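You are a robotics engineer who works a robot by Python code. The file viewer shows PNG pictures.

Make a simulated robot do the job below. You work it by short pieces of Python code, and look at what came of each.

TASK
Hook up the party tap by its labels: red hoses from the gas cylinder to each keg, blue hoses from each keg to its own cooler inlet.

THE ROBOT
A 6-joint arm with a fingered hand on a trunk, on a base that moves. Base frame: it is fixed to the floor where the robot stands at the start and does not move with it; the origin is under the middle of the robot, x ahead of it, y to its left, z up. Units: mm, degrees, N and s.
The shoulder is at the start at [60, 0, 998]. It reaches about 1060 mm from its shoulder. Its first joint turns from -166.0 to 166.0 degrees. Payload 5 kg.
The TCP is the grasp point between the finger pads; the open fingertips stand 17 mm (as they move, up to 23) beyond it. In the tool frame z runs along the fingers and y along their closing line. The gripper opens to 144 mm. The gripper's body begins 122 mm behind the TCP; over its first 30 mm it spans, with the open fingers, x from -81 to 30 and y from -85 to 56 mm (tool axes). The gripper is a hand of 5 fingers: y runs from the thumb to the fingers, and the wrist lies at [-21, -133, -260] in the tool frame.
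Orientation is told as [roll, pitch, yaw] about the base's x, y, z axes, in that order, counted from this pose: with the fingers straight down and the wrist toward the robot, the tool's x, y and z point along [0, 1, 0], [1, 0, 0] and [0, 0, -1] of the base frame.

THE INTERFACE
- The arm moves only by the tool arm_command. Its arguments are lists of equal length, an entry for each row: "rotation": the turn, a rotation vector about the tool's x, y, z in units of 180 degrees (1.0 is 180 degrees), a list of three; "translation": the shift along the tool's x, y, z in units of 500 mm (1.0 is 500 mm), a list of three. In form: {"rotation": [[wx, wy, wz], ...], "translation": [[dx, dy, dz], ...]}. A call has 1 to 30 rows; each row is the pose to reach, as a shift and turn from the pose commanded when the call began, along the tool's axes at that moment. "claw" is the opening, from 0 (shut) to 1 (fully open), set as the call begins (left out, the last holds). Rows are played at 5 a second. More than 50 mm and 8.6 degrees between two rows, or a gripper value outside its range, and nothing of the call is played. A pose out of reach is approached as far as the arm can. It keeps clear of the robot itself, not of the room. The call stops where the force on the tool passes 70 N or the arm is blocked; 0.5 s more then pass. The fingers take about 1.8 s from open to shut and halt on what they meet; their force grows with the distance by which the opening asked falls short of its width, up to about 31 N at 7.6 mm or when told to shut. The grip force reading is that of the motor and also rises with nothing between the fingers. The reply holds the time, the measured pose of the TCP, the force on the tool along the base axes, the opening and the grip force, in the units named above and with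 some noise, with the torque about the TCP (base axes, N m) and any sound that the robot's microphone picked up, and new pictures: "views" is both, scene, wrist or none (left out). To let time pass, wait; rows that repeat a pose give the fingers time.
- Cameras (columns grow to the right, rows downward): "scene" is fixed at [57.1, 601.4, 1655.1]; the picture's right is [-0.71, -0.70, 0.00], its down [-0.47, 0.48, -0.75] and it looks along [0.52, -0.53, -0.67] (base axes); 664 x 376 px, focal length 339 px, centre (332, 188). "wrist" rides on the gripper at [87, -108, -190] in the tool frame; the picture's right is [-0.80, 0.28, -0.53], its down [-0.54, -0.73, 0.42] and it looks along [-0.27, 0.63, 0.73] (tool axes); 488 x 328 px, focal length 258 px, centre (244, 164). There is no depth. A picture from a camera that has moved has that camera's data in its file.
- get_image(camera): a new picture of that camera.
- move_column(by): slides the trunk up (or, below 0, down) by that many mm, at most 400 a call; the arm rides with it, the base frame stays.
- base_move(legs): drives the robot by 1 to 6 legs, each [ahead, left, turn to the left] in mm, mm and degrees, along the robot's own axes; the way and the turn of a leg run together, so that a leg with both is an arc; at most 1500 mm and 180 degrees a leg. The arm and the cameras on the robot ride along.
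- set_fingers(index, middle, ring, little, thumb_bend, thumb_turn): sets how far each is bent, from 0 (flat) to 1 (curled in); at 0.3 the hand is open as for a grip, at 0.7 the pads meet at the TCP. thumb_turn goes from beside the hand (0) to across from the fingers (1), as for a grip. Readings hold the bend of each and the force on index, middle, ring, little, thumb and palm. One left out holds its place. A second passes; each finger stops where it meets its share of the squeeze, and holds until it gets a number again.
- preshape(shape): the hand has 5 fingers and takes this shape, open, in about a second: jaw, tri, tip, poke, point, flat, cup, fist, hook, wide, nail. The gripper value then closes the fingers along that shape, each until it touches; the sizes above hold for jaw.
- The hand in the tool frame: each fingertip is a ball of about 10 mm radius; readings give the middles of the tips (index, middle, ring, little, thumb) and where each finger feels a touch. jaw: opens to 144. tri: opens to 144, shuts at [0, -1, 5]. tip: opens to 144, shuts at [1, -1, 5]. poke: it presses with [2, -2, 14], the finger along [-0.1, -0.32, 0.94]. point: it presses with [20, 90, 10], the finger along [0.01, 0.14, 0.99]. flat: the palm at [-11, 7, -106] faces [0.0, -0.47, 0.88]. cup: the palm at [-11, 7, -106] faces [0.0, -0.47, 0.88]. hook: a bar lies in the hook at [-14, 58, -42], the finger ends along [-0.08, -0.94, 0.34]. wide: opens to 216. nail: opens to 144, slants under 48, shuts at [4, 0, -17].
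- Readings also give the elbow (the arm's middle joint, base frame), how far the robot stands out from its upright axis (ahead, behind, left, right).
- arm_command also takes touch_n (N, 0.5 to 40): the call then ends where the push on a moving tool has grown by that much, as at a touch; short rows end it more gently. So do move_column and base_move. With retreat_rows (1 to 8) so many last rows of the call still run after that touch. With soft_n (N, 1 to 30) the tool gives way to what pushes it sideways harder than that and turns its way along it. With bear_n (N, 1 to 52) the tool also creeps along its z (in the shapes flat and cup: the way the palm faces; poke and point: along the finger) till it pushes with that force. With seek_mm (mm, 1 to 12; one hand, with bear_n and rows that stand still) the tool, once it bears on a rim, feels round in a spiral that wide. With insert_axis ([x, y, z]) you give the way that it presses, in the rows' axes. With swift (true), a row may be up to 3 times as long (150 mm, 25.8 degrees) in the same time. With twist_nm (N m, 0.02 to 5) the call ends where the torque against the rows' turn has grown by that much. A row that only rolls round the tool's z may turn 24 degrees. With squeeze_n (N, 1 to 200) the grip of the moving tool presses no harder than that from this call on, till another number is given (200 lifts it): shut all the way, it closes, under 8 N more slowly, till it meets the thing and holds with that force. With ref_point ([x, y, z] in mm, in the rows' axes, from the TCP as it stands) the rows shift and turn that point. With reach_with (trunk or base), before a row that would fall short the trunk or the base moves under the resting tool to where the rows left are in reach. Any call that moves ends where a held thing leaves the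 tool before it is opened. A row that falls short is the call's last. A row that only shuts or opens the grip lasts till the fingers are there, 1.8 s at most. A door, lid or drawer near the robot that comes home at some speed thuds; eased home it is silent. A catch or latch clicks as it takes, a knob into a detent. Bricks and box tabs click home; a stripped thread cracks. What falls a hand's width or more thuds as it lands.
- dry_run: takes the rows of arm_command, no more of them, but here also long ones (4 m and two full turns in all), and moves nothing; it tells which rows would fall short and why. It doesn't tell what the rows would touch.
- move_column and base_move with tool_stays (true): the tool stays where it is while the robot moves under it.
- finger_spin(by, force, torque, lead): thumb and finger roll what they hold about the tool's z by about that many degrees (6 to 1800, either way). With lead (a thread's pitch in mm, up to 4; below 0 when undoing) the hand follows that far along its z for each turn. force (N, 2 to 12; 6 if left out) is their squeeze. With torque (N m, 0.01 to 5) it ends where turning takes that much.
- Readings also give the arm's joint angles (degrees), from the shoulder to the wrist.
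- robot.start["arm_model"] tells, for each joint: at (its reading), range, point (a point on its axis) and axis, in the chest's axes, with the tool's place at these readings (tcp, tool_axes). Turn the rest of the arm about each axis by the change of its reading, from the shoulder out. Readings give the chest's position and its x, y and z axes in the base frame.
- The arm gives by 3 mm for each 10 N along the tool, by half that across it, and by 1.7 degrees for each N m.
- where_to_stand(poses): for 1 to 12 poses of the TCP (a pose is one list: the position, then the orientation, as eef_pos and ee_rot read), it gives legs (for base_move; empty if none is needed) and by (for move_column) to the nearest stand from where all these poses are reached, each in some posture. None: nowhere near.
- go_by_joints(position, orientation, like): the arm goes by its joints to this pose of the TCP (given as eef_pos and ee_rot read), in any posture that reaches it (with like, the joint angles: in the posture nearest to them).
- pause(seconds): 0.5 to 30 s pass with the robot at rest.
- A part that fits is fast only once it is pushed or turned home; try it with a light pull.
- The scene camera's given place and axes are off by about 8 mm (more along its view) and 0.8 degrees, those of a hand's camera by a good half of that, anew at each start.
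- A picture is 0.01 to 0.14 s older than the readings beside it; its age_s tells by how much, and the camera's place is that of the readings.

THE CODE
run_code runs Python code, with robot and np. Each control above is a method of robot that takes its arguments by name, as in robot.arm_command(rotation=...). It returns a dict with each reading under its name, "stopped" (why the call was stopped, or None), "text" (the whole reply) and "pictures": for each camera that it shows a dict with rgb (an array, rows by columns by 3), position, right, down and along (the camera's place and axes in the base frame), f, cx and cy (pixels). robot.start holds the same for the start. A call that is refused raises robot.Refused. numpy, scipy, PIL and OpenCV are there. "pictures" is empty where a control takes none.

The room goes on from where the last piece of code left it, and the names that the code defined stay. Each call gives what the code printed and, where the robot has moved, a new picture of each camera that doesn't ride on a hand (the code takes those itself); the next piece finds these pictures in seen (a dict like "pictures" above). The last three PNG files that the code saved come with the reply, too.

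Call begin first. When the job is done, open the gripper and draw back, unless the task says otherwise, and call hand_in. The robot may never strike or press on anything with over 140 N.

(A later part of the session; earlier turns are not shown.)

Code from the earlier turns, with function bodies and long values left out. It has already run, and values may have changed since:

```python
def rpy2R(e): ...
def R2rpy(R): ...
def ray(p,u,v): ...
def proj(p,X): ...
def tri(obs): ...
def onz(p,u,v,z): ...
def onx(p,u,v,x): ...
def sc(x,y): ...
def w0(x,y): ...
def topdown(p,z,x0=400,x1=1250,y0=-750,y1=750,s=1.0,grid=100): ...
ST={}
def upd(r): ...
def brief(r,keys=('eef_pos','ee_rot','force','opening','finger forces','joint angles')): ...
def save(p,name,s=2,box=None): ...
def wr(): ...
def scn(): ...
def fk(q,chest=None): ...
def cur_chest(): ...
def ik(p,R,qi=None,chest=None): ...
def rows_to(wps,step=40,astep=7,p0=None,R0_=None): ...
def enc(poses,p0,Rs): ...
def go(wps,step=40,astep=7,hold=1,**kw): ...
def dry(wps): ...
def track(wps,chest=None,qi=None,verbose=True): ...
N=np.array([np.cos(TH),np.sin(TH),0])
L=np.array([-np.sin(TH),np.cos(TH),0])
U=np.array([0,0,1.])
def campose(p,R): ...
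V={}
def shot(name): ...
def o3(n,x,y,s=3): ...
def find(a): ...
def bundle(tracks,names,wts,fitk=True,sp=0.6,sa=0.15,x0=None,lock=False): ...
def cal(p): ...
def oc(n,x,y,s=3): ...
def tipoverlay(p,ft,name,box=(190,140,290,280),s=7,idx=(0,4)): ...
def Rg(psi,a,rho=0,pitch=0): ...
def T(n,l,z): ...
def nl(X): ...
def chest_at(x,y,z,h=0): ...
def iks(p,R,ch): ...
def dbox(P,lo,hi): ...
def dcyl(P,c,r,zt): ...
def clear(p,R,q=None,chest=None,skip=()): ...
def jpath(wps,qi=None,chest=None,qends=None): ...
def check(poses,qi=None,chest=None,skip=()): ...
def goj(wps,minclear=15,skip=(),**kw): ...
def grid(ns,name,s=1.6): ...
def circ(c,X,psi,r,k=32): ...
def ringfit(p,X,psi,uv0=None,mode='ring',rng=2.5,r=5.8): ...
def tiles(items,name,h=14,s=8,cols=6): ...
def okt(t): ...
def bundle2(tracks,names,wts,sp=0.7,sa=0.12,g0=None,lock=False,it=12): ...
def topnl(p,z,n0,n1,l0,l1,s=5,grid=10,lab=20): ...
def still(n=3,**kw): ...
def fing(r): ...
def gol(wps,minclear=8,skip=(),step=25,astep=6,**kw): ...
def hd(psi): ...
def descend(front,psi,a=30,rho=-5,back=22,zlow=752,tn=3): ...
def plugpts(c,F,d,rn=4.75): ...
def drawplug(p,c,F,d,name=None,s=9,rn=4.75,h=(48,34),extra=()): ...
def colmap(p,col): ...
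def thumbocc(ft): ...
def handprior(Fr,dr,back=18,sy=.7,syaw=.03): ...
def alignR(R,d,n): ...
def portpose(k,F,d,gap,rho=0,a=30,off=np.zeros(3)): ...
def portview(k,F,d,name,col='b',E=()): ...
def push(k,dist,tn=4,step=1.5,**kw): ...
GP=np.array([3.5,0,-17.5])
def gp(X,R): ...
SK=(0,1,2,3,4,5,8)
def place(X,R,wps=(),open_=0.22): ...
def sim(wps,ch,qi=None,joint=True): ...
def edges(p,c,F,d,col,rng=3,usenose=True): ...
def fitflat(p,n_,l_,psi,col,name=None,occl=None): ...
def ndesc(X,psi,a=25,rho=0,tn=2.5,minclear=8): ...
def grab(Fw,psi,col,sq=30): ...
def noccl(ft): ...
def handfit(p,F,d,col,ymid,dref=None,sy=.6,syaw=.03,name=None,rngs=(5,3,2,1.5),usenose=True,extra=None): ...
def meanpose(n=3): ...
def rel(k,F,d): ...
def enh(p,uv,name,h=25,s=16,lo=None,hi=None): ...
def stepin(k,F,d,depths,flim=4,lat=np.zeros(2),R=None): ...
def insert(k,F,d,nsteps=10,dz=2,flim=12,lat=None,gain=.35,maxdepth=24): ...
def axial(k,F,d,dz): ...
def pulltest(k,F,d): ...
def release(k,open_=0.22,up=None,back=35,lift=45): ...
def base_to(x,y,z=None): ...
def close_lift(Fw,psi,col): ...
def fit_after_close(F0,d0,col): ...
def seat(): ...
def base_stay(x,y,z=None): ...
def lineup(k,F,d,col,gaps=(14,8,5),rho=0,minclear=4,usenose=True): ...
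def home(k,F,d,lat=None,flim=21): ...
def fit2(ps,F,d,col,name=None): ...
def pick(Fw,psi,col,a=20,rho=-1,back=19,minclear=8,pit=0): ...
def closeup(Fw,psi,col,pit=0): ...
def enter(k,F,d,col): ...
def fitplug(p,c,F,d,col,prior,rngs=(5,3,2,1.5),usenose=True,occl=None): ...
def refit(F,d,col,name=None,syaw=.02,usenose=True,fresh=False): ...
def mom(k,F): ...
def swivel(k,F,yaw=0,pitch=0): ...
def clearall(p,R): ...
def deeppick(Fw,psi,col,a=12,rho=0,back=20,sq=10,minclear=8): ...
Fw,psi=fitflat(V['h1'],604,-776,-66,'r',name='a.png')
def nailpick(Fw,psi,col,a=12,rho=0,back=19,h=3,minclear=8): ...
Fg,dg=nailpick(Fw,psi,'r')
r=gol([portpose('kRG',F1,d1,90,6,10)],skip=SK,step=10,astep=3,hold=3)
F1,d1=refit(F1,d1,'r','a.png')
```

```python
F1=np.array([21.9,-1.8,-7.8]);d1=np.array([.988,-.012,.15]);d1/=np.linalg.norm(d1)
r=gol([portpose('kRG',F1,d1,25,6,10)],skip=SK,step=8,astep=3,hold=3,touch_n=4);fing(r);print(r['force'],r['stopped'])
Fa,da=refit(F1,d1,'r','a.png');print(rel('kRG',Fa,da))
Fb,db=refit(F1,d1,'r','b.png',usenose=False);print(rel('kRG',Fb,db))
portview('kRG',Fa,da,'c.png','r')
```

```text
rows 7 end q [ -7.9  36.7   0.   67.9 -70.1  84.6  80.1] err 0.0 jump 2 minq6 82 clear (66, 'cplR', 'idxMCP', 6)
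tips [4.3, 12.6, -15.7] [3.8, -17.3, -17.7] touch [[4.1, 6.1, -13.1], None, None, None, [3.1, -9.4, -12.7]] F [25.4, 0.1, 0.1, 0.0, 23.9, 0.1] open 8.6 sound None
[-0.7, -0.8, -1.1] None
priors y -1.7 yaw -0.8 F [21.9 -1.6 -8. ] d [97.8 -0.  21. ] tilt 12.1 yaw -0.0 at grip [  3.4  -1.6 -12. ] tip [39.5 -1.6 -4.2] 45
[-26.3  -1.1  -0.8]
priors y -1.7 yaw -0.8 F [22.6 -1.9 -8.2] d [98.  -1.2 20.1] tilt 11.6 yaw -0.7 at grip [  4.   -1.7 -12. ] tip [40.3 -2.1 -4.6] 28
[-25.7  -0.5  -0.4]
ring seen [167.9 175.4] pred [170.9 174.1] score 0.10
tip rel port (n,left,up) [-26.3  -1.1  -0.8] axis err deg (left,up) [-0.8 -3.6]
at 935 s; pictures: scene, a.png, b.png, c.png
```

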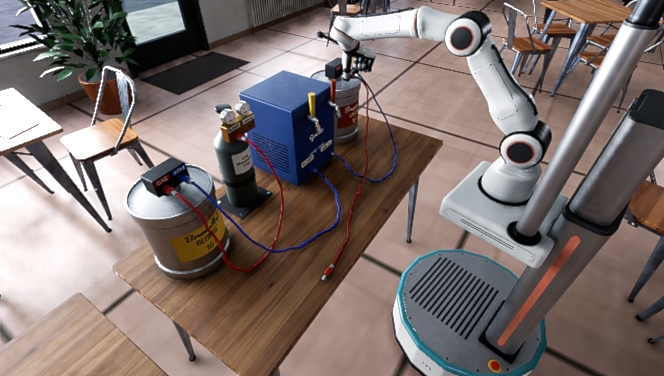

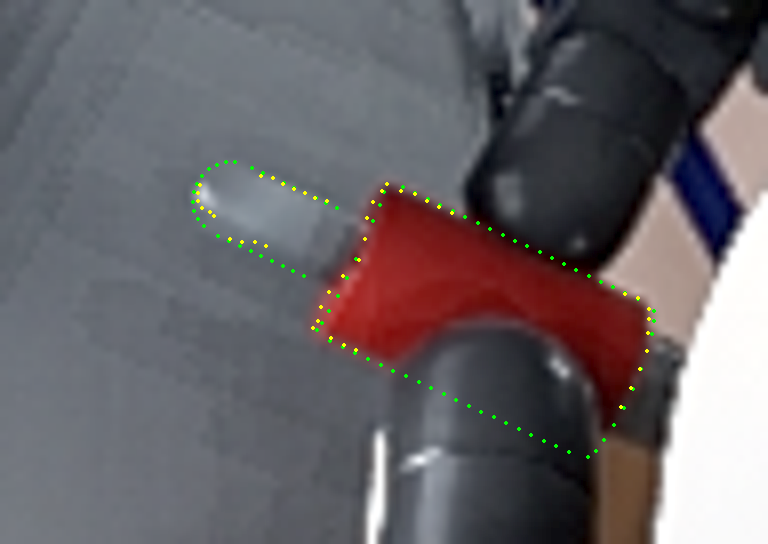

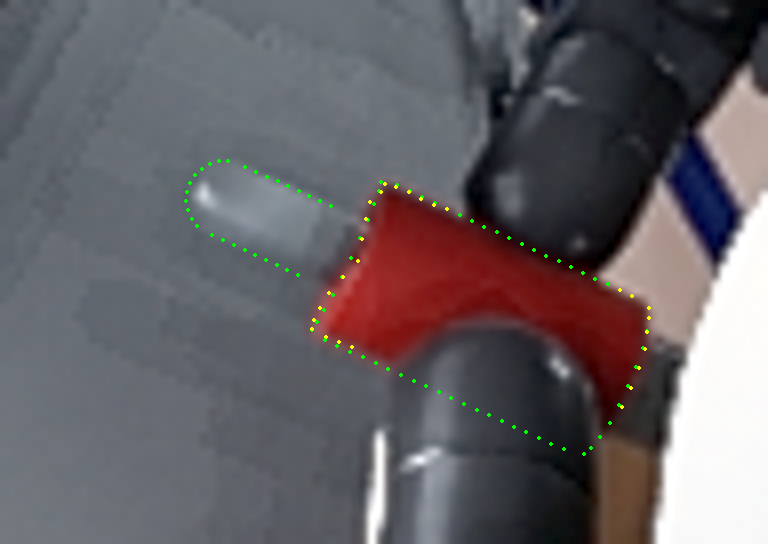

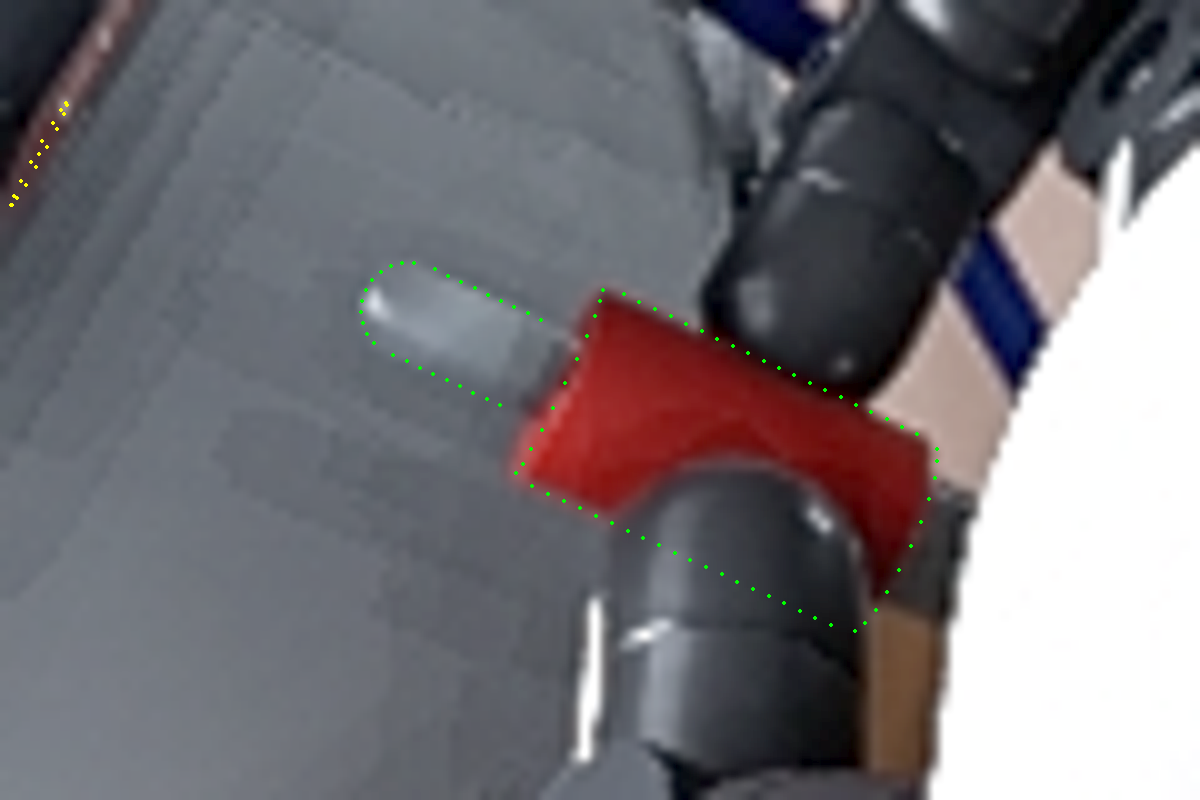

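```python
F1=np.array([22.1,-1.7,-7.8]);d1=np.array([np.cos(np.radians(11.5)),-.008,np.sin(np.radians(11.5))]);d1/=np.linalg.norm(d1)
for g_ in (12,5):
    r=gol([portpose('kRG',F1,d1,g_,6,12)],skip=SK,step=6,astep=3,hold=3,touch_n=4);print(rel('kRG',F1,d1),r['stopped'],r['force'])
r=enter('kRG',F1,d1,'r')
```

```text
rows 2 end q [ -7.9  36.8   0.   68.4 -69.6  81.2  83.6] err 0.0 jump 2 minq6 81 clear (59, 'cplR', 'idxMCP', 1)
[-13.8   0.3   0.3] None [0.5, 0.3, -0.8]
rows 1 end q [ -8.   38.2   0.   66.2 -69.6  81.9  82.7] err 0.0 jump 2 minq6 82 clear (54, 'cplR', 'idxMCP', 0)
[-4. -1.  1.] None [-0.5, 0.0, 0.0]
tip [-2.2 -0.5 -0.4] F [-0.1  0.3 -0.2] open 8.6 ff 25.4 24.1 [4.3, 12.6, -15.7] [3.8, -17.3, -17.7]  
tip [-1.5  0.3  0.3] F [-0.2 -0.  -0.4] open 8.6 ff 25.4 24.0 [4.3, 12.6, -15.7] [3.8, -17.3, -17.7]  
tip [ 0.1 -1.3  0.5] F [ 0.1 -0.  -0.6] open 8.6 ff 25.3 24.0 [4.3, 12.6, -15.7] [3.8, -17.3, -17.7]  
tip [ 3.3  0.1 -0.2] F [ 0.   0.2 -0.2] open 8.6 ff 25.2 23.9 [4.3, 12.6, -15.7] [3.8, -17.3, -17.7]  
tip [ 4.7  0.1 -0.1] F [-0.1 -0.1 -0.6] open 8.5 ff 25.4 24.2 [4.3, 12.6, -15.7] [3.8, -17.3, -17.7]  
tip [ 4.7  0.1 -0. ] F [-2.2 -0.2 -0.1] open 8.6 ff 25.5 24.1 [4.3, 12.6, -15.7] [3.8, -17.3, -17.7]  
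tip [ 6.6 -0.4 -0.1] F [-4.1 -0.  -0.5] open 8.6 ff 25.6 24.4 [4.3, 12.6, -15.7] [3.8, -17.3, -17.7]  
tip [ 8.4 -1.   0.2] F [-4.   0.  -0.1] open 8.6 ff 25.9 24.5 [4.3, 12.6, -15.7] [3.8, -17.3, -17.7]  
ring seen [210.  196.1] pred [208.6 193. ] score 0.11
tip rel port (n,left,up) [ 8.4 -1.   0.2] axis err deg (left,up) [-0.   0.4]
at 946 s; pictures: scene, b.png
```

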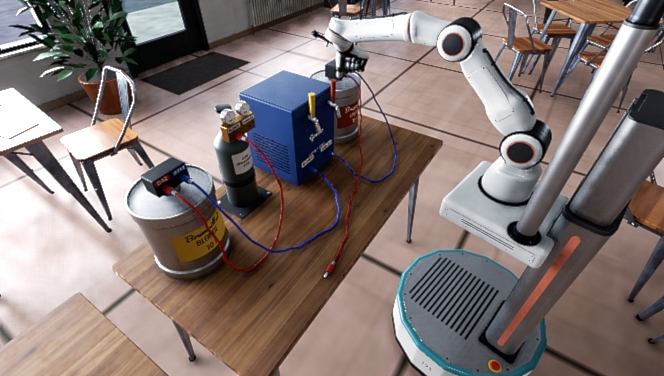

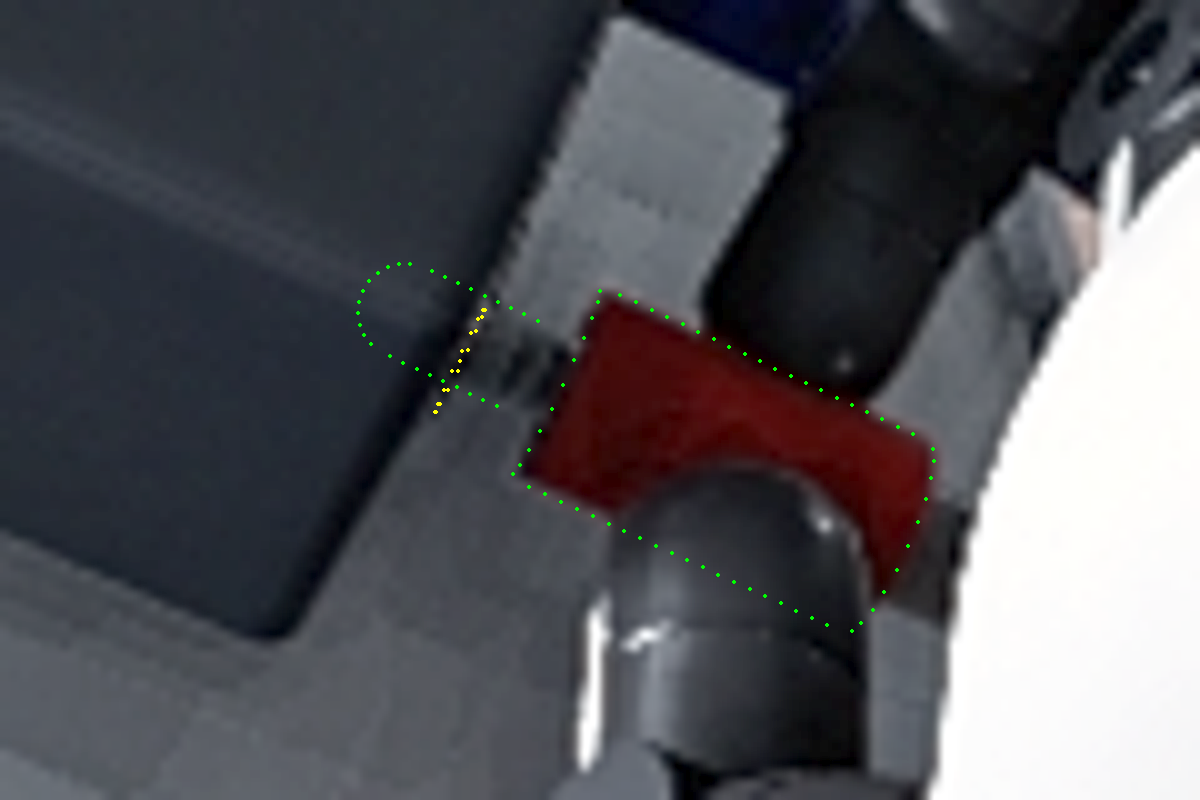

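```python
r=insert('kRG',F1,d1,14,dz=1.6,flim=21,gain=.4)
portview('kRG',F1,d1,'a.png','r')
print(mom('kRG',F1)*100)
ok=False
if 'snap' in r['text']: ok=pulltest('kRG',F1,d1)
```

```text
tip [ 9.7 -1.1 -0.3] F [-3.6 -0.2 -0.2] open 8.6 ff 25.7 24.5 [4.3, 12.6, -15.7] [3.8, -17.3, -17.7]  
tip [12.4  0.3  0.7] F [-3.8 -0.3 -0.1] open 8.6 ff 25.6 24.5 [4.3, 12.6, -15.7] [3.8, -17.3, -17.7]  
tip [14.2 -0.2  0.1] F [-5.4 -0.2  0.1] open 8.6 ff 25.8 24.9 [4.3, 12.6, -15.7] [3.4, -16.9, -19.6]  
tip [13.4  0.2 -0.1] F [-8.8  0.3  0.3] open 8.6 ff 25.9 25.1 [4.3, 12.6, -15.7] [3.4, -16.9, -19.6]  
tip [14.6 -0.6 -1.3] F [-10.9   0.    0.2] open 8.6 ff 26.2 24.9 [4.3, 12.6, -15.7] [2.7, -16.4, -18.5]  
tip [16.1 -1.5  0.2] F [-13.1  -0.9   0.2] open 8.6 ff 26.5 24.9 [4.3, 12.6, -15.7] [2.7, -16.4, -18.5]  
tip [15.9 -0.9  0.8] F [-15.3  -0.4   0.7] open 8.6 ff 26.4 25.5 [4.3, 12.6, -15.7] [2.7, -16.4, -18.5]  
tip [18.8 -1.9 -0.1] F [-12.2  -0.4  -0.2] open 8.4 ff 26.2 25.1 [4.3, 12.6, -15.7] [2.7, -16.4, -18.5]  ['heard: snap']
ring seen [214.5 202.2] pred [218.9 198. ] score 0.03
tip rel port (n,left,up) [18.8 -1.9 -0.1] axis err deg (left,up) [-0.2  0.5]
[-0.2 -7.1 -4.6]
  dz 1 tip [21.3 -1.6  0. ] F [-13.6   0.5   0.8]  
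  dz -2 tip [21.1 -1.4  0. ] F [-8.2 -0.   0.2]  
  dz -2 tip [20.1 -1.9  1.6] F [-2.  -1.2  0.2]  
  dz -1.2 tip [19.5 -1.7  1.7] F [ 2.4 -0.9  0.2]  
  dz -1.2 tip [18.6 -0.8  1.3] F [ 5.9 -0.  -0.2]  
  dz -1.2 tip [17.4 -0.1  1.5] F [ 8.  -0.2 -0.7]  
  dz 2.272775857343974 tip [17.8 -0.2  1.3] F [0.3 0.6 0.2]  
holds a pull: True
at 963 s; pictures: scene, a.png
```

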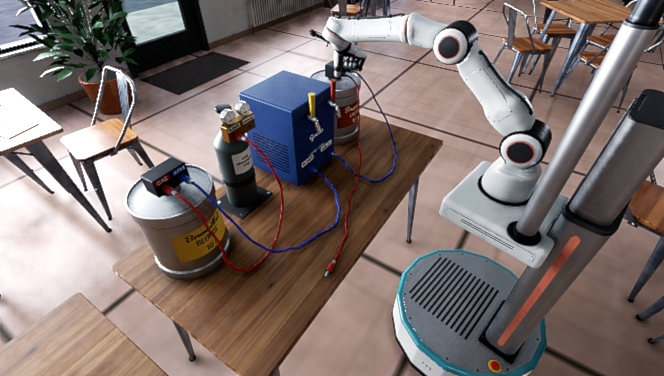

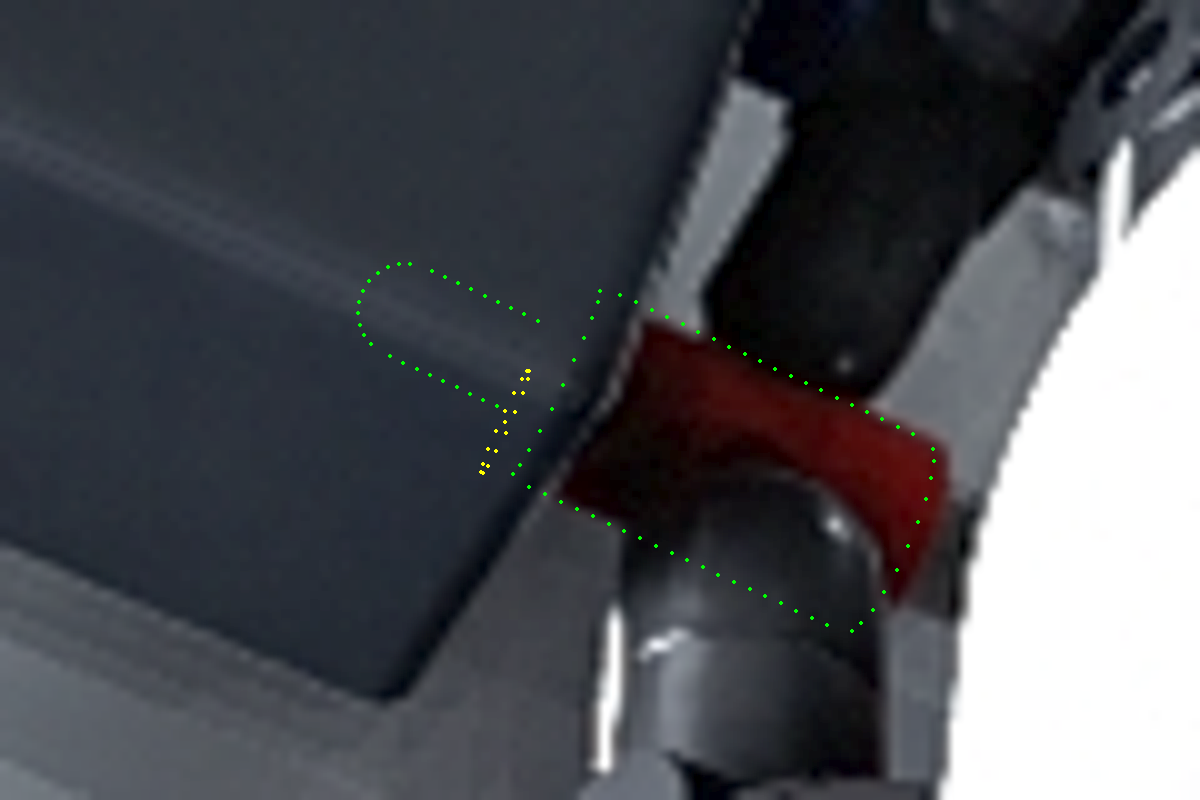

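```python
release('kRG',up=np.cos(.1)*U+np.sin(.1)*L)
r=gol([(ST['p']-N*90+U*15,ST['R'])],skip=SK,step=12,touch_n=8,minclear=10);brief(r)
save(shot('w'),'a.png',2)
topnl(scn(),749.5,450,950,-880,480,s=1.1,grid=100,lab=100).save('b.png')
```

```text
tips [2.4, 26.9, -15.8] [2.9, -27.2, -17.7] touch [[-1.9, 52.1, -20.5], None, None, None, None] F [2.5, 0.0, 0.0, 0.0, 0.0, 0.0] open 32.7 sound None
rows 7 end q [ -8.1  34.7   0.   65.5 -70.1  85.5  78.5] err 0.0 jump 2 minq6 85 clear (48, 'cplR', 'thenar', 0)
stopped: None | eef_pos=[981.9, -439.2, 1088.6] ee_rot=[11.8, -5.8, -80.0] force=[0.9, 0.1, -0.3] opening=32.1 finger forces=[0.0, 0.0, 0.1, 0.0, 0.0, 0.0] joint angles=[-8.2, 34.4, 0.0, 65.8, -69.9, 85.5, 78.5]
rows 8 end q [ -7.7  18.2   0.   87.6 -69.2  80.1  84.4] err 0.0 jump 3 minq6 80 clear (105, 'cplR', 'thenar', 0)
stopped: None | eef_pos=[893.3, -455.8, 1103.7] ee_rot=[11.8, -5.8, -80.0] force=[0.1, 0.4, 0.2] opening=32.1 finger forces=[0.0, 0.0, 0.1, 0.0, 0.0, 0.0] joint angles=[-7.9, 18.3, 0.0, 87.5, -69.4, 80.4, 84.4]
at 972 s; pictures: scene, a.png, b.png
```

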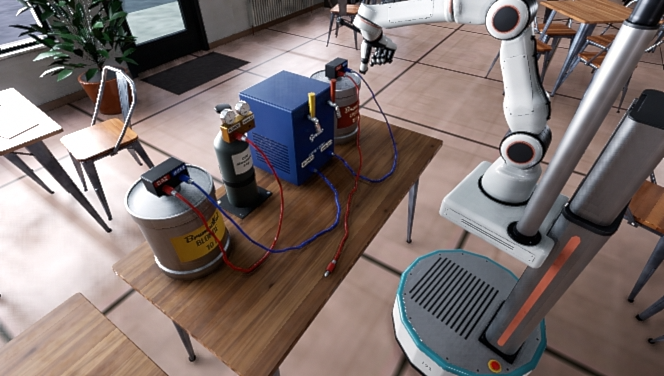

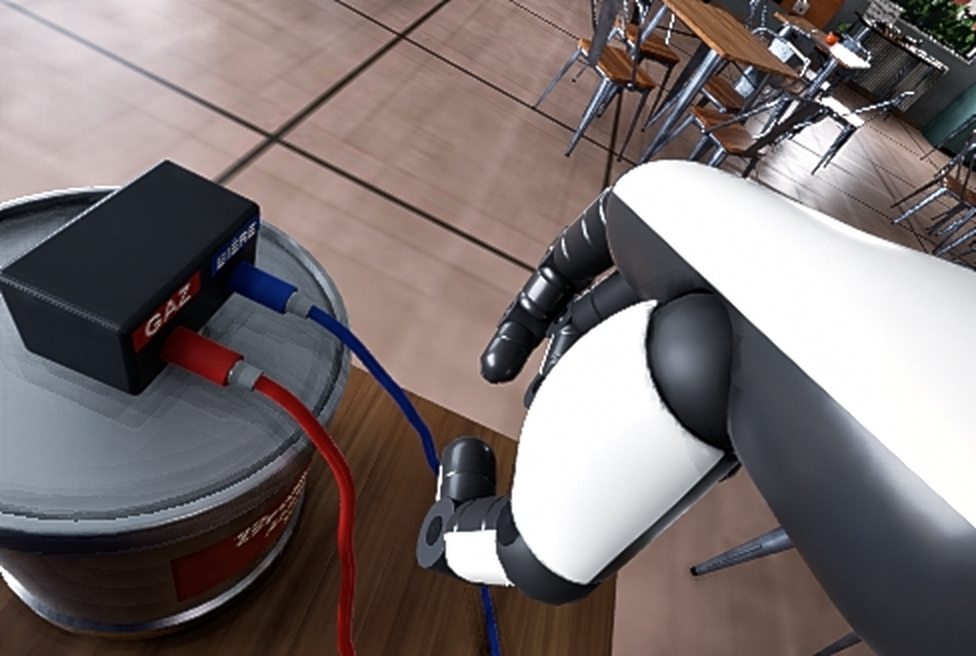

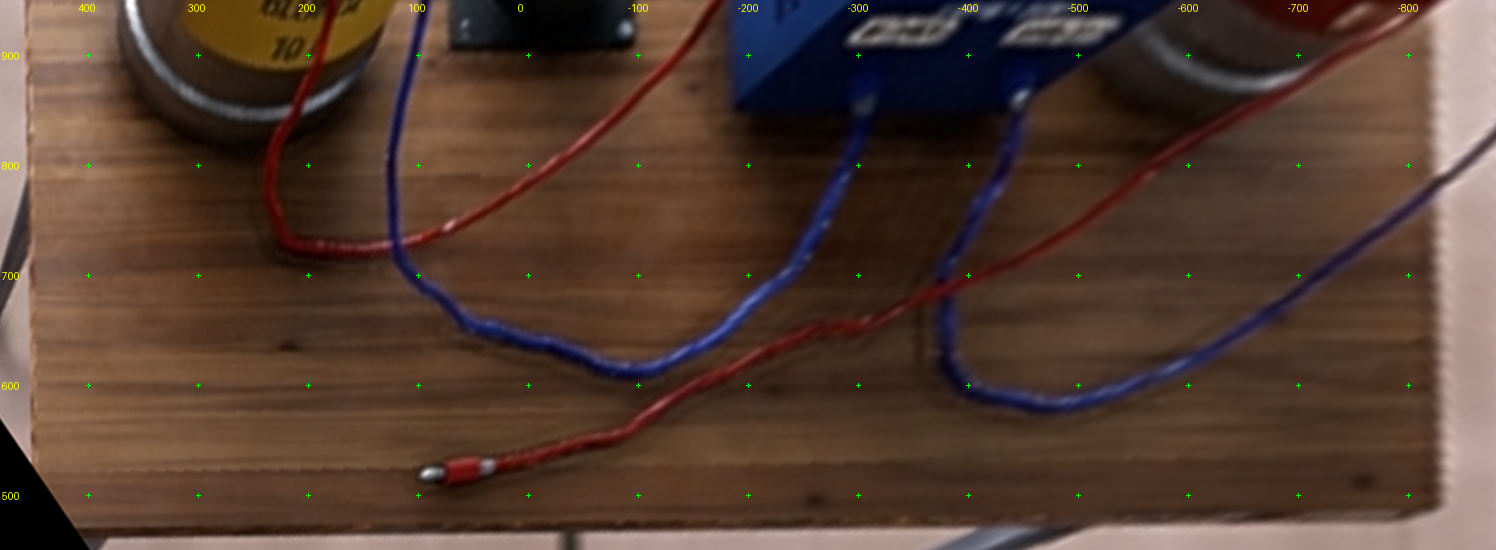

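```python
X=T(540,55,749.5)
for bx,by,bz in [(95,20,880),(40,20,880),(40,-80,850),(0,0,850),(60,-150,850),(95,-150,830)]:
    ch=chest_at(bx,by,bz)
    p,R=gp(X,Rg(110,13));q,e=iks(p,R,ch);print((bx,by,bz),'pick',np.round(q),round(e,1),clear(p,R,q,ch,SK))
for bx,by,bz in [(95,20,1090),(110,60,1090),(110,-50,1090)]:
    ch=chest_at(bx,by,bz)
    for rho in (-12,-20,-28):
        p,R=portpose('rA',F1,d1,-19,rho,12);q,e=iks(p,R,ch);print((bx,by,bz),'  port',rho,np.round(q),round(e,1),clear(p,R,q,ch,SK))
```

```text
(95, 20, 880) pick [ -2. -14.   0. 147.  48.  30. -69.] 5.5 (58, 'table', 'litMCP')
(40, 20, 880) pick [ -1.  -6.   0. 140.  53.  29. -73.] 0.0 (58, 'table', 'litMCP')
(40, -80, 850) pick [-18.  -7.   0. 136.  35.  21. -37.] 0.0 (58, 'table', 'litMCP')
(0, 0, 850) pick [ -4.  -3.   0. 132.  43.  30. -60.] 0.0 (58, 'table', 'litMCP')
(60, -150, 850) pick [-30.  -5.   0. 134.  14.  15.  -5.] 0.0 (58, 'table', 'litMCP')
(95, -150, 830) pick [-33. -12.   0. 137.   3.  19.   7.] 0.0 (58, 'table', 'litMCP')
(95, 20, 1090)   port -12 [-12.  43.   0.  50. -55.  95.  72.] 0.0 (9, 'reg', 'thenar')
(95, 20, 1090)   port -20 [ -9.  43.   0.  49. -46.  94.  69.] 0.0 (9, 'reg', 'thenar')
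(95, 20, 1090)   port -28 [ -6.  44.   0.  47. -37.  95.  65.] 0.0 (10, 'reg', 'thenar')
(110, 60, 1090)   port -12 [ -9.  38.   0.  59. -52.  89.  73.] 0.0 (9, 'reg', 'thenar')
(110, 60, 1090)   port -20 [ -6.  38.   0.  57. -43.  89.  69.] 0.0 (9, 'reg', 'thenar')
(110, 60, 1090)   port -28 [ -3.  39.   0.  55. -35.  90.  64.] 0.0 (10, 'reg', 'thenar')
(110, -50, 1090)   port -12 [-18.  44.   0.  48. -57.  99.  75.] 0.0 (9, 'reg', 'thenar')
(110, -50, 1090)   port -20 [-15.  43.   0.  49. -48.  97.  73.] 0.0 (9, 'reg', 'thenar')
(110, -50, 1090)   port -28 [-12.  43.   0.  49. -39.  95.  71.] 0.0 (10, 'reg', 'thenar')
at 972 s; pictures: none, as the robot has not moved
```

```python
r=goj([gp(T(720,-560,1110),Rg(30,15,0))],skip=SK)
c=ST['r']['chest position']
r=upd(robot.base_move(legs=[[30-c[0],0,0],[0,20-c[1],0]]));print(r['stopped'],r['chest position'],nl(ST['p']))
r=goj([gp(T(560,-20,1100),Rg(80,15,0))],skip=SK)
r=upd(robot.move_column(by=-230));print(r['stopped'],r['chest position'],nl(ST['p']))
r=goj([gp(T(545,30,810),Rg(108,17,0))],skip=SK)
shot('h1');save(V['h1'],'a.png',2)
topnl(cal(V['h1']),749.5,450,650,-40,160,s=5).save('b.png')
```

```text
rows 4 end q [ -4.4  -2.5   0.  113.1 -53.   54.1  76.7] err 0.0 jump 7 minq6 54 clear (115, 'tapR', 'thenar', 0)
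None [30.1, 18.0, 1090.2] [ 638.8 -130.5 1092.6]
rows 10 end q [  0.7 -19.1   0.  129.9   3.   35.5  -2.9] err 0.0 jump 9 minq6 35 clear (149, 'tapY', 'idxMCP', 0)
None [29.4, 18.3, 861.4] [561.4 -20.8 852.2]
rows 8 end q [  4.4 -10.2   0.  131.8  36.6  43.  -61.5] err 0.0 jump 8 minq6 37 clear (113, 'table', 'litMCP', 7)
at 986 s; pictures: scene, a.png, b.png
```

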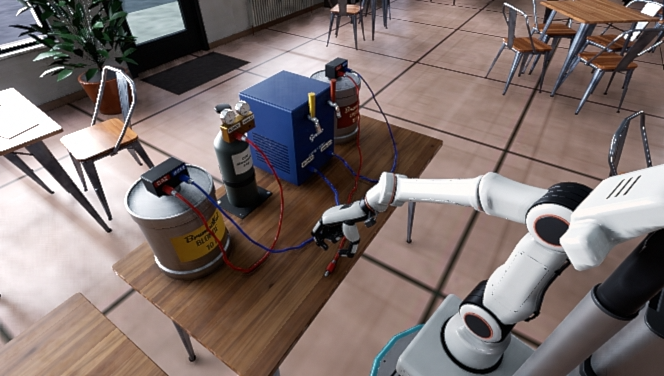

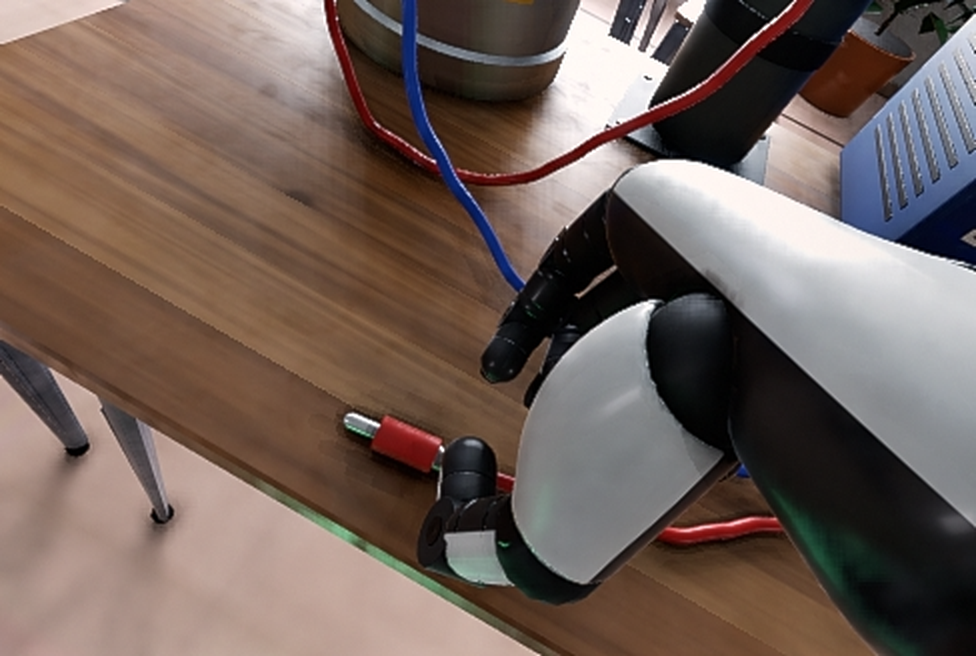

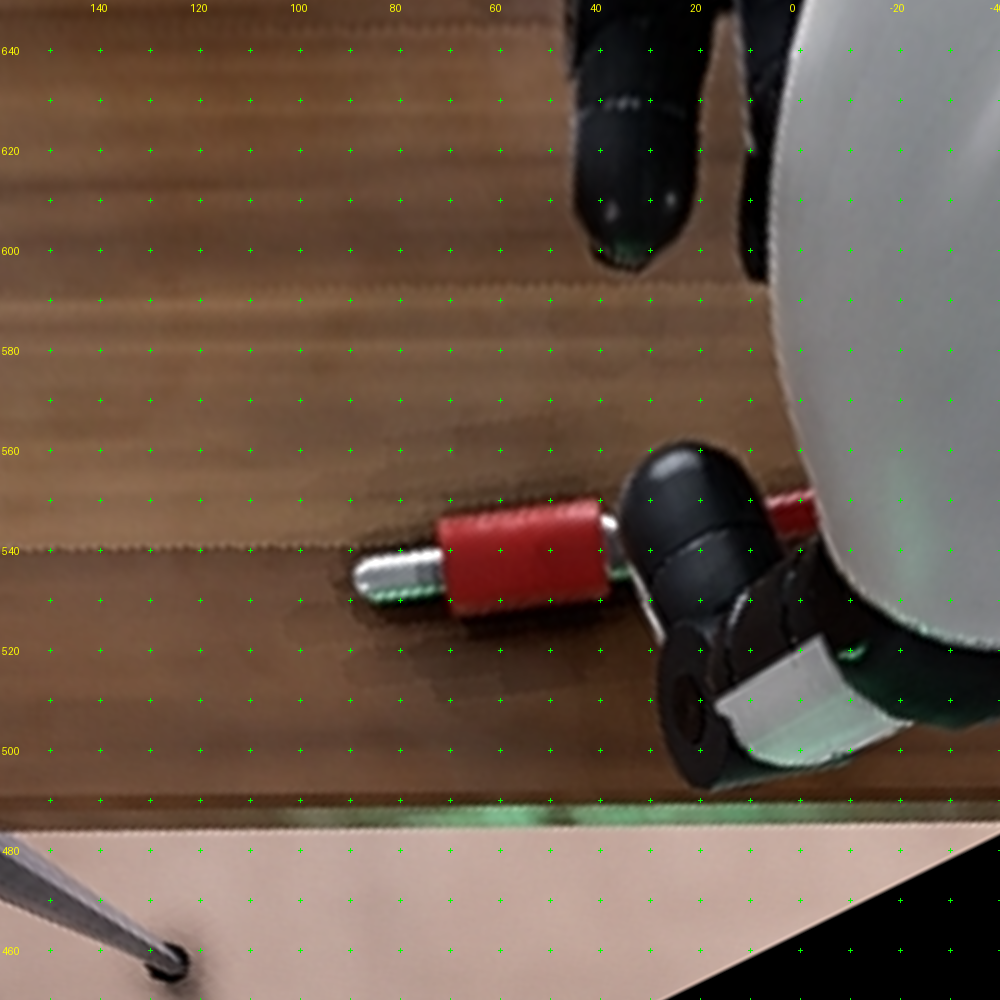

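```python
Fw,psi=fitflat(V['h1'],537,70,107,'r')
Fg,dg=nailpick(Fw,psi,'r',a=17,back=20,h=2.5)
```

```text
front [536.1  71.  749.5] psi 107.7 90
rows 4 end q [  0.8  -9.6   0.  136.3  43.4  35.5 -61.8] err 0.0 jump 2 minq6 36 clear (81, 'table', 'litMCP', 3)
rows 4 end q [  0.8  -6.1   0.  138.2  52.5  32.  -70.2] err 0.0 jump 2 minq6 32 clear (49, 'table', 'litMCP', 3)
tips [2.6, 25.8, -15.9] [2.9, -27.2, -17.7] touch [None, None, None, None, [-2.8, -18.9, -6.2]] F [0.0, 0.1, 0.1, 0.0, 0.6, 0.0] open 32.3 sound None
at [539.   51.4 752.1] want [538.8  51.2 746. ] stopped in row 13: the force on the tool changed by as much as was asked; the commanded pose now lies on the row's line, as far along as the tool got
tips [2.6, 25.8, -15.9] [2.9, -27.2, -17.7] touch [[-2.5, 19.2, -7.0], None, None, None, [-1.7, -18.1, -6.4]] F [0.5, 0.0, 0.0, 0.0, 3.4, 0.0] open 33.0 sound None
[-0.41, 0.23, 2.81] [538.8  51.  751.9]
z0 751.8555188972839 [537.6  51.6 752.2]
tips [5.2, 12.6, -16.5] [3.8, -17.0, -18.3] touch [[3.4, 7.3, -16.3], None, None, None, [4.5, -9.7, -15.6]] F [25.8, 0.0, 0.0, 0.0, 25.2, 0.1] open 9.8 sound None
F [21.9 -4.1 -9. ] d [ 94.5 -12.9  30. ] tilt 17.6 yaw -7.4 at grip [  4.   -1.6 -14.7] tip [38.9 -6.4 -3.6] 58
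rows 3 end q [  0.8  -9.7   0.  136.6  43.7  35.5 -62. ] err 0.0 jump 2 minq6 34 clear (63, 'table', 'litMCP', 0)
tips [5.2, 12.6, -16.5] [3.8, -17.0, -18.3] touch [[4.3, 7.0, -16.0], None, None, None, [3.8, -9.4, -16.3]] F [25.7, 0.1, 0.0, 0.0, 25.2, 0.1] open 9.8 sound None
priors y -1.5 yaw -2.3 F [20.9 -2.6 -5.8] d [93.7 -5.8 34.6] tilt 20.3 yaw -3.3 at grip [  3.1  -1.5 -12.3] tip [37.8 -3.7  0.4] 56
at 998 s; pictures: scene, a.png, b.png
```

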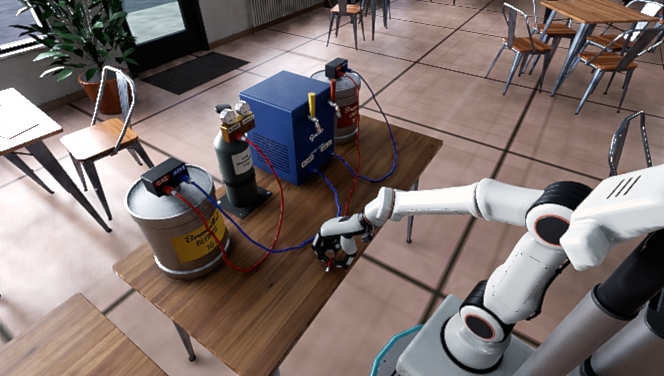

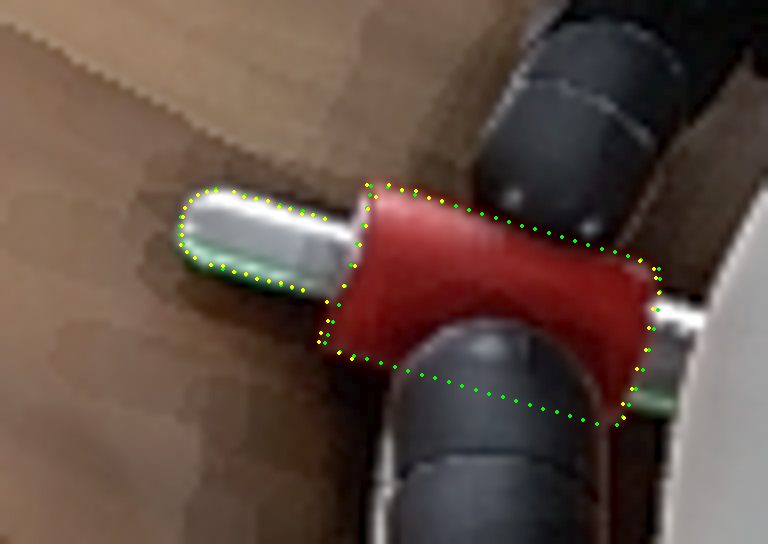

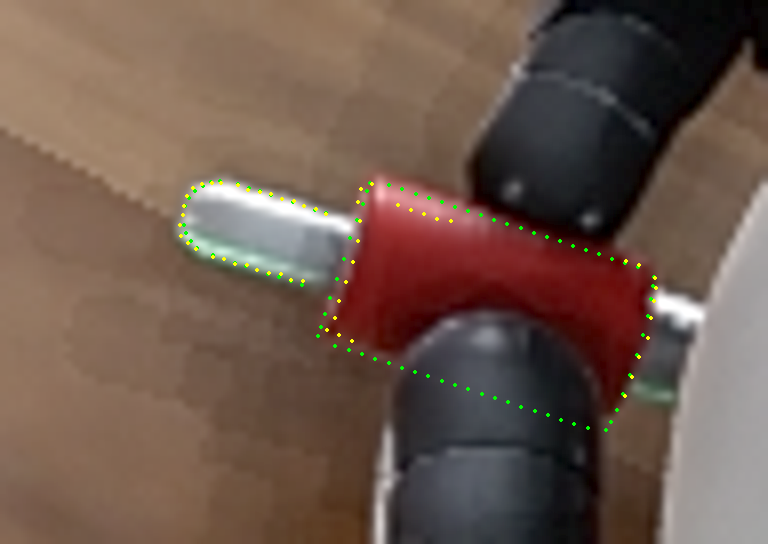

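```python
r=gol([gp(T(570,10,820),Rg(102,17,0)),gp(T(615,-40,880),Rg(80,17,0))],skip=SK,step=10,astep=3);fing(r)
r=upd(robot.move_column(by=190));print(r['stopped'],r['chest position'],nl(ST['p']));fing(r)
assert r['opening']>7
r=gol([gp(T(680,-57,1076),Rg(40,17,-8)),gp(T(740,-57,1080),Rg(10,17,-18))],skip=SK,step=10,astep=3,hold=3);fing(r);print(r['force'])
F1,d1=refit(Fg,dg,'r','a.png',fresh=True)
save(V['i2'],'b.png',2)
```

```text
rows 17 end q [  3.4  -9.7   0.  120.9   9.4  35.7  -9.4] err 0.0 jump 5 minq6 36 clear (88, 'table', 'litMCP', 0)
tips [5.6, 13.0, -16.3] [4.0, -17.6, -17.7] touch [[4.5, 7.2, -16.3], None, None, None, [5.2, -10.2, -16.0]] F [25.1, 0.1, 0.0, 0.0, 24.7, 0.0] open 9.9 sound None
None [29.6, 17.7, 1050.2] [ 615.7  -37.9 1051.3]
tips [5.6, 13.0, -16.3] [4.6, -16.5, -17.8] touch [[4.7, 6.7, -16.7], None, None, None, [4.6, -9.8, -16.4]] F [25.3, 0.0, 0.1, 0.1, 24.5, 0.0] open 9.7 sound None
rows 25 end q [ -9.6  17.5   0.   83.6 -43.5  77.9  82.3] err 0.0 jump 7 minq6 35 clear (116, 'tapY', 'idxMCP', 24)
tips [5.6, 13.0, -16.3] [4.6, -16.5, -17.8] touch [[6.3, 7.0, -15.7], None, None, None, [5.7, -10.6, -15.5]] F [25.9, 0.0, 0.0, 0.0, 24.8, 0.0] open 9.8 sound None
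[0.3, -1.2, -0.5]
priors y -1.5 yaw -1.7 F [22.8 -2.3 -7.1] d [95.  -3.9 30.9] tilt 18.0 yaw -2.2 at grip [  4.8  -1.6 -12.9] tip [39.9 -3.  -1.5] 57
at 1011 s; pictures: scene, a.png, b.png
```

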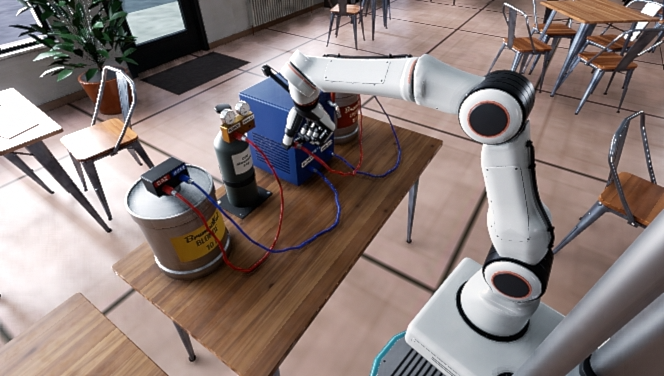

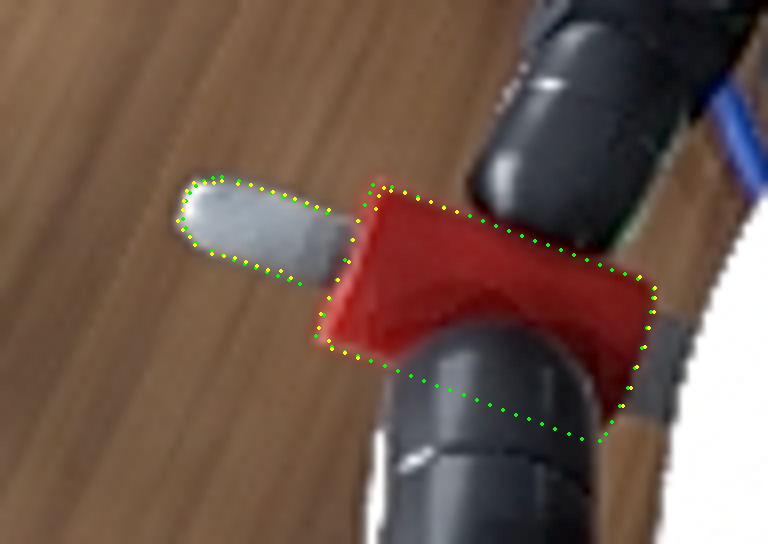

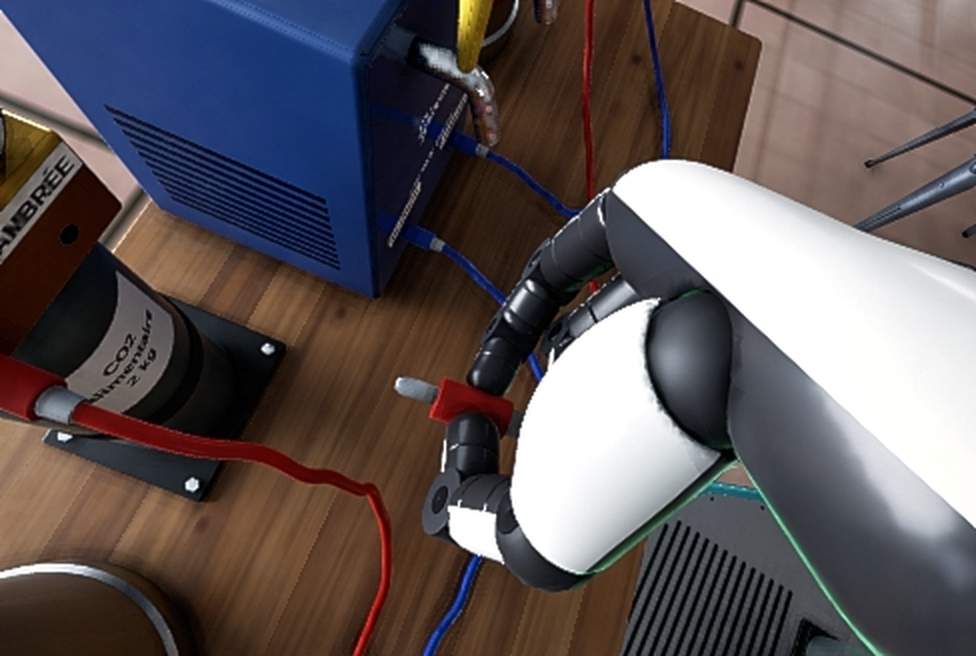

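```python
base_stay(108,45)
for rho in (-18,-25):
    print(rho,clearall(*portpose('rA',F1,d1,-19,rho,17)))
r=gol([portpose('rA',F1,d1,60,-23,17)],skip=SK,step=10,astep=3,hold=3,touch_n=5);fing(r);print(r['force'],r['stopped'])
F1,d1=refit(F1,d1,'r','a.png');print(rel('rA',F1,d1))
save(V['i2'],'b.png',2)
portview('rA',F1,d1,'t.png','r');import os;os.remove('t.png')
```

```text
None [108.8, 42.5, 1051.2] [ 741.4  -52.4 1063.9]
[-8.2, 4.3, 0.0, 100.0, -42.5, 73.8, 83.7]
-18 {'cooler': (79, 'idxMCP'), 'tapY': (107, 'idxMCP'), 'cyl': (25, 'thenar'), 'reg': (18, 'thenar')}
-25 {'cooler': (67, 'idxMCP'), 'tapY': (99, 'palm'), 'cyl': (27, 'thenar'), 'reg': (18, 'thenar')}
rows 10 end q [ -6.2  19.1   0.   81.1 -37.8  78.1  79.6] err 0.0 jump 2 minq6 74 clear (80, 'cooler', 'idxMCP', 9)
tips [5.6, 13.0, -16.3] [4.6, -16.5, -17.8] touch [[6.1, 7.9, -15.9], None, None, None, [4.6, -9.6, -16.4]] F [25.9, 0.0, 0.0, 0.0, 24.4, 0.0] open 9.7 sound None
[0.4, -0.1, -0.4] None
priors y -1.2 yaw -1.7 F [23.  -1.9 -6.7] d [95.2 -3.4 30.6] tilt 17.8 yaw -2.0 at grip [  4.9  -1.2 -12.5] tip [40.1 -2.5 -1.2] 57
[-59.4  -1.1  -2.1]
ring seen [131.4 165.3] pred [131.1 166.2] score 0.65
tip rel port (n,left,up) [-59.4  -1.1  -2.1] axis err deg (left,up) [-0.2  0.1]
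at 1018 s; pictures: scene, a.png, b.png
```

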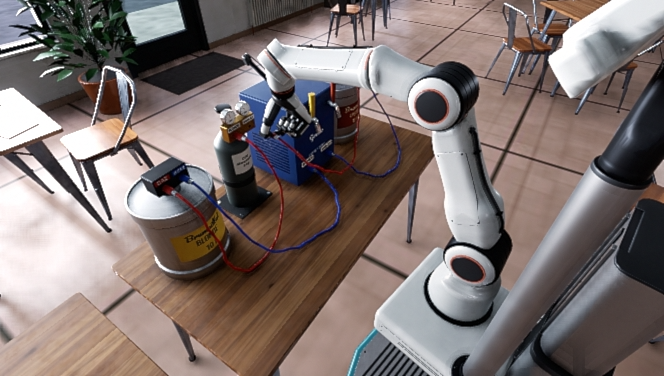

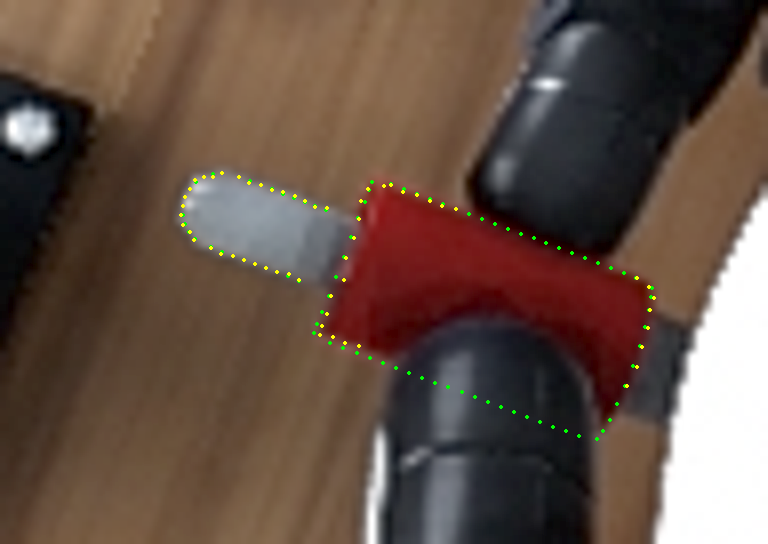

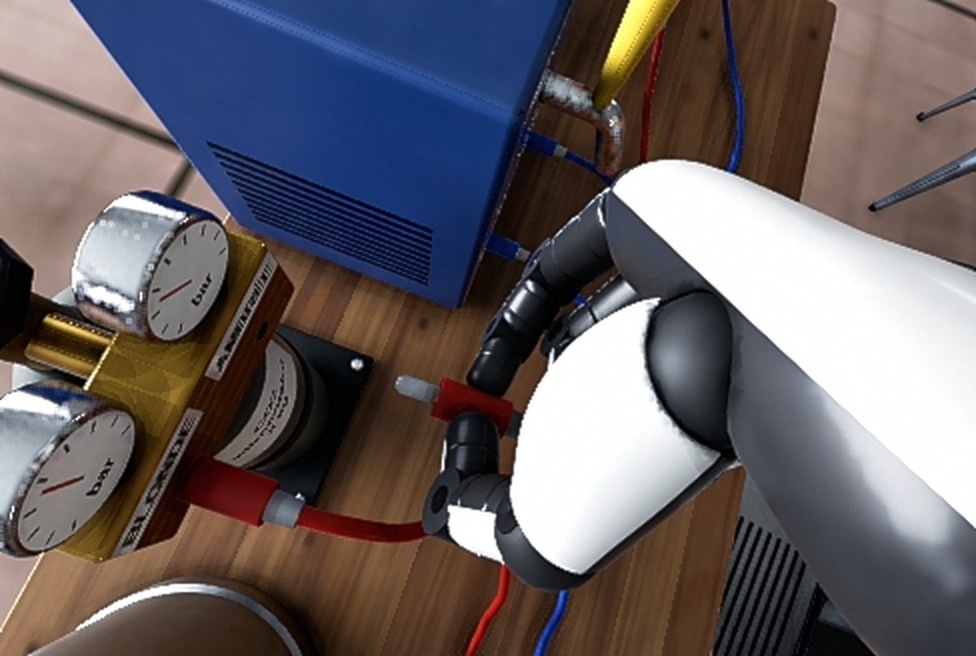

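```python
Fs,ds=F1.copy(),d1.copy()
F1,d1=lineup('rA',F1,d1,'r',gaps=(22,10,5),rho=-25)
fing(ST['r']);print(ST['r']['force'])
```

```text
rows 4 end q [ -5.6  25.9   0.   71.2 -36.4  81.7  76.1] err 0.0 jump 3 minq6 79 clear (59, 'reg', 'thenar', 3)
priors y -1.4 yaw -1.7 F [23.1 -2.1 -7.1] d [95.4 -3.7 29.8] tilt 17.3 yaw -2.1 at grip [  5.   -1.4 -12.7] tip [40.3 -2.7 -1.7] 57
   rel [-20.6   0.2   2. ]
rows 2 end q [ -5.7  28.6   0.   67.2 -37.2  84.   74.9] err 0.0 jump 2 minq6 83 clear (46, 'reg', 'thenar', 1)
priors y -1.3 yaw -1.7 F [23.1 -2.  -6.9] d [95.2 -3.6 30.5] tilt 17.7 yaw -2.0 at grip [  5.   -1.3 -12.7] tip [40.2 -2.6 -1.4] 55
   rel [-9.5  0.8 -1.2]
rows 1 end q [ -5.7  29.2   0.   66.4 -37.1  83.8  75.1] err 0.0 jump 1 minq6 84 clear (42, 'reg', 'thenar', 0)
priors y -1.3 yaw -1.7 F [23. -2. -7.] d [95.3 -3.5 30.1] tilt 17.6 yaw -2.0 at grip [  4.9  -1.3 -12.7] tip [40.1 -2.6 -1.6] 56
   rel [-5.8  0.3  1.1]
ring seen [187.6 187.5] pred [191.  186.8] score 0.14
tip rel port (n,left,up) [-5.8  0.3  1.1] axis err deg (left,up) [-0.2  0.2]
tips [5.6, 13.0, -16.3] [4.6, -16.5, -17.8] touch [[6.0, 6.7, -15.9], None, None, None, [4.9, -9.7, -15.3]] F [25.9, 0.0, 0.0, 0.0, 24.3, 0.1] open 9.7 sound None
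[0.4, 0.3, 0.3]
at 1023 s; pictures: scene, a.png
```

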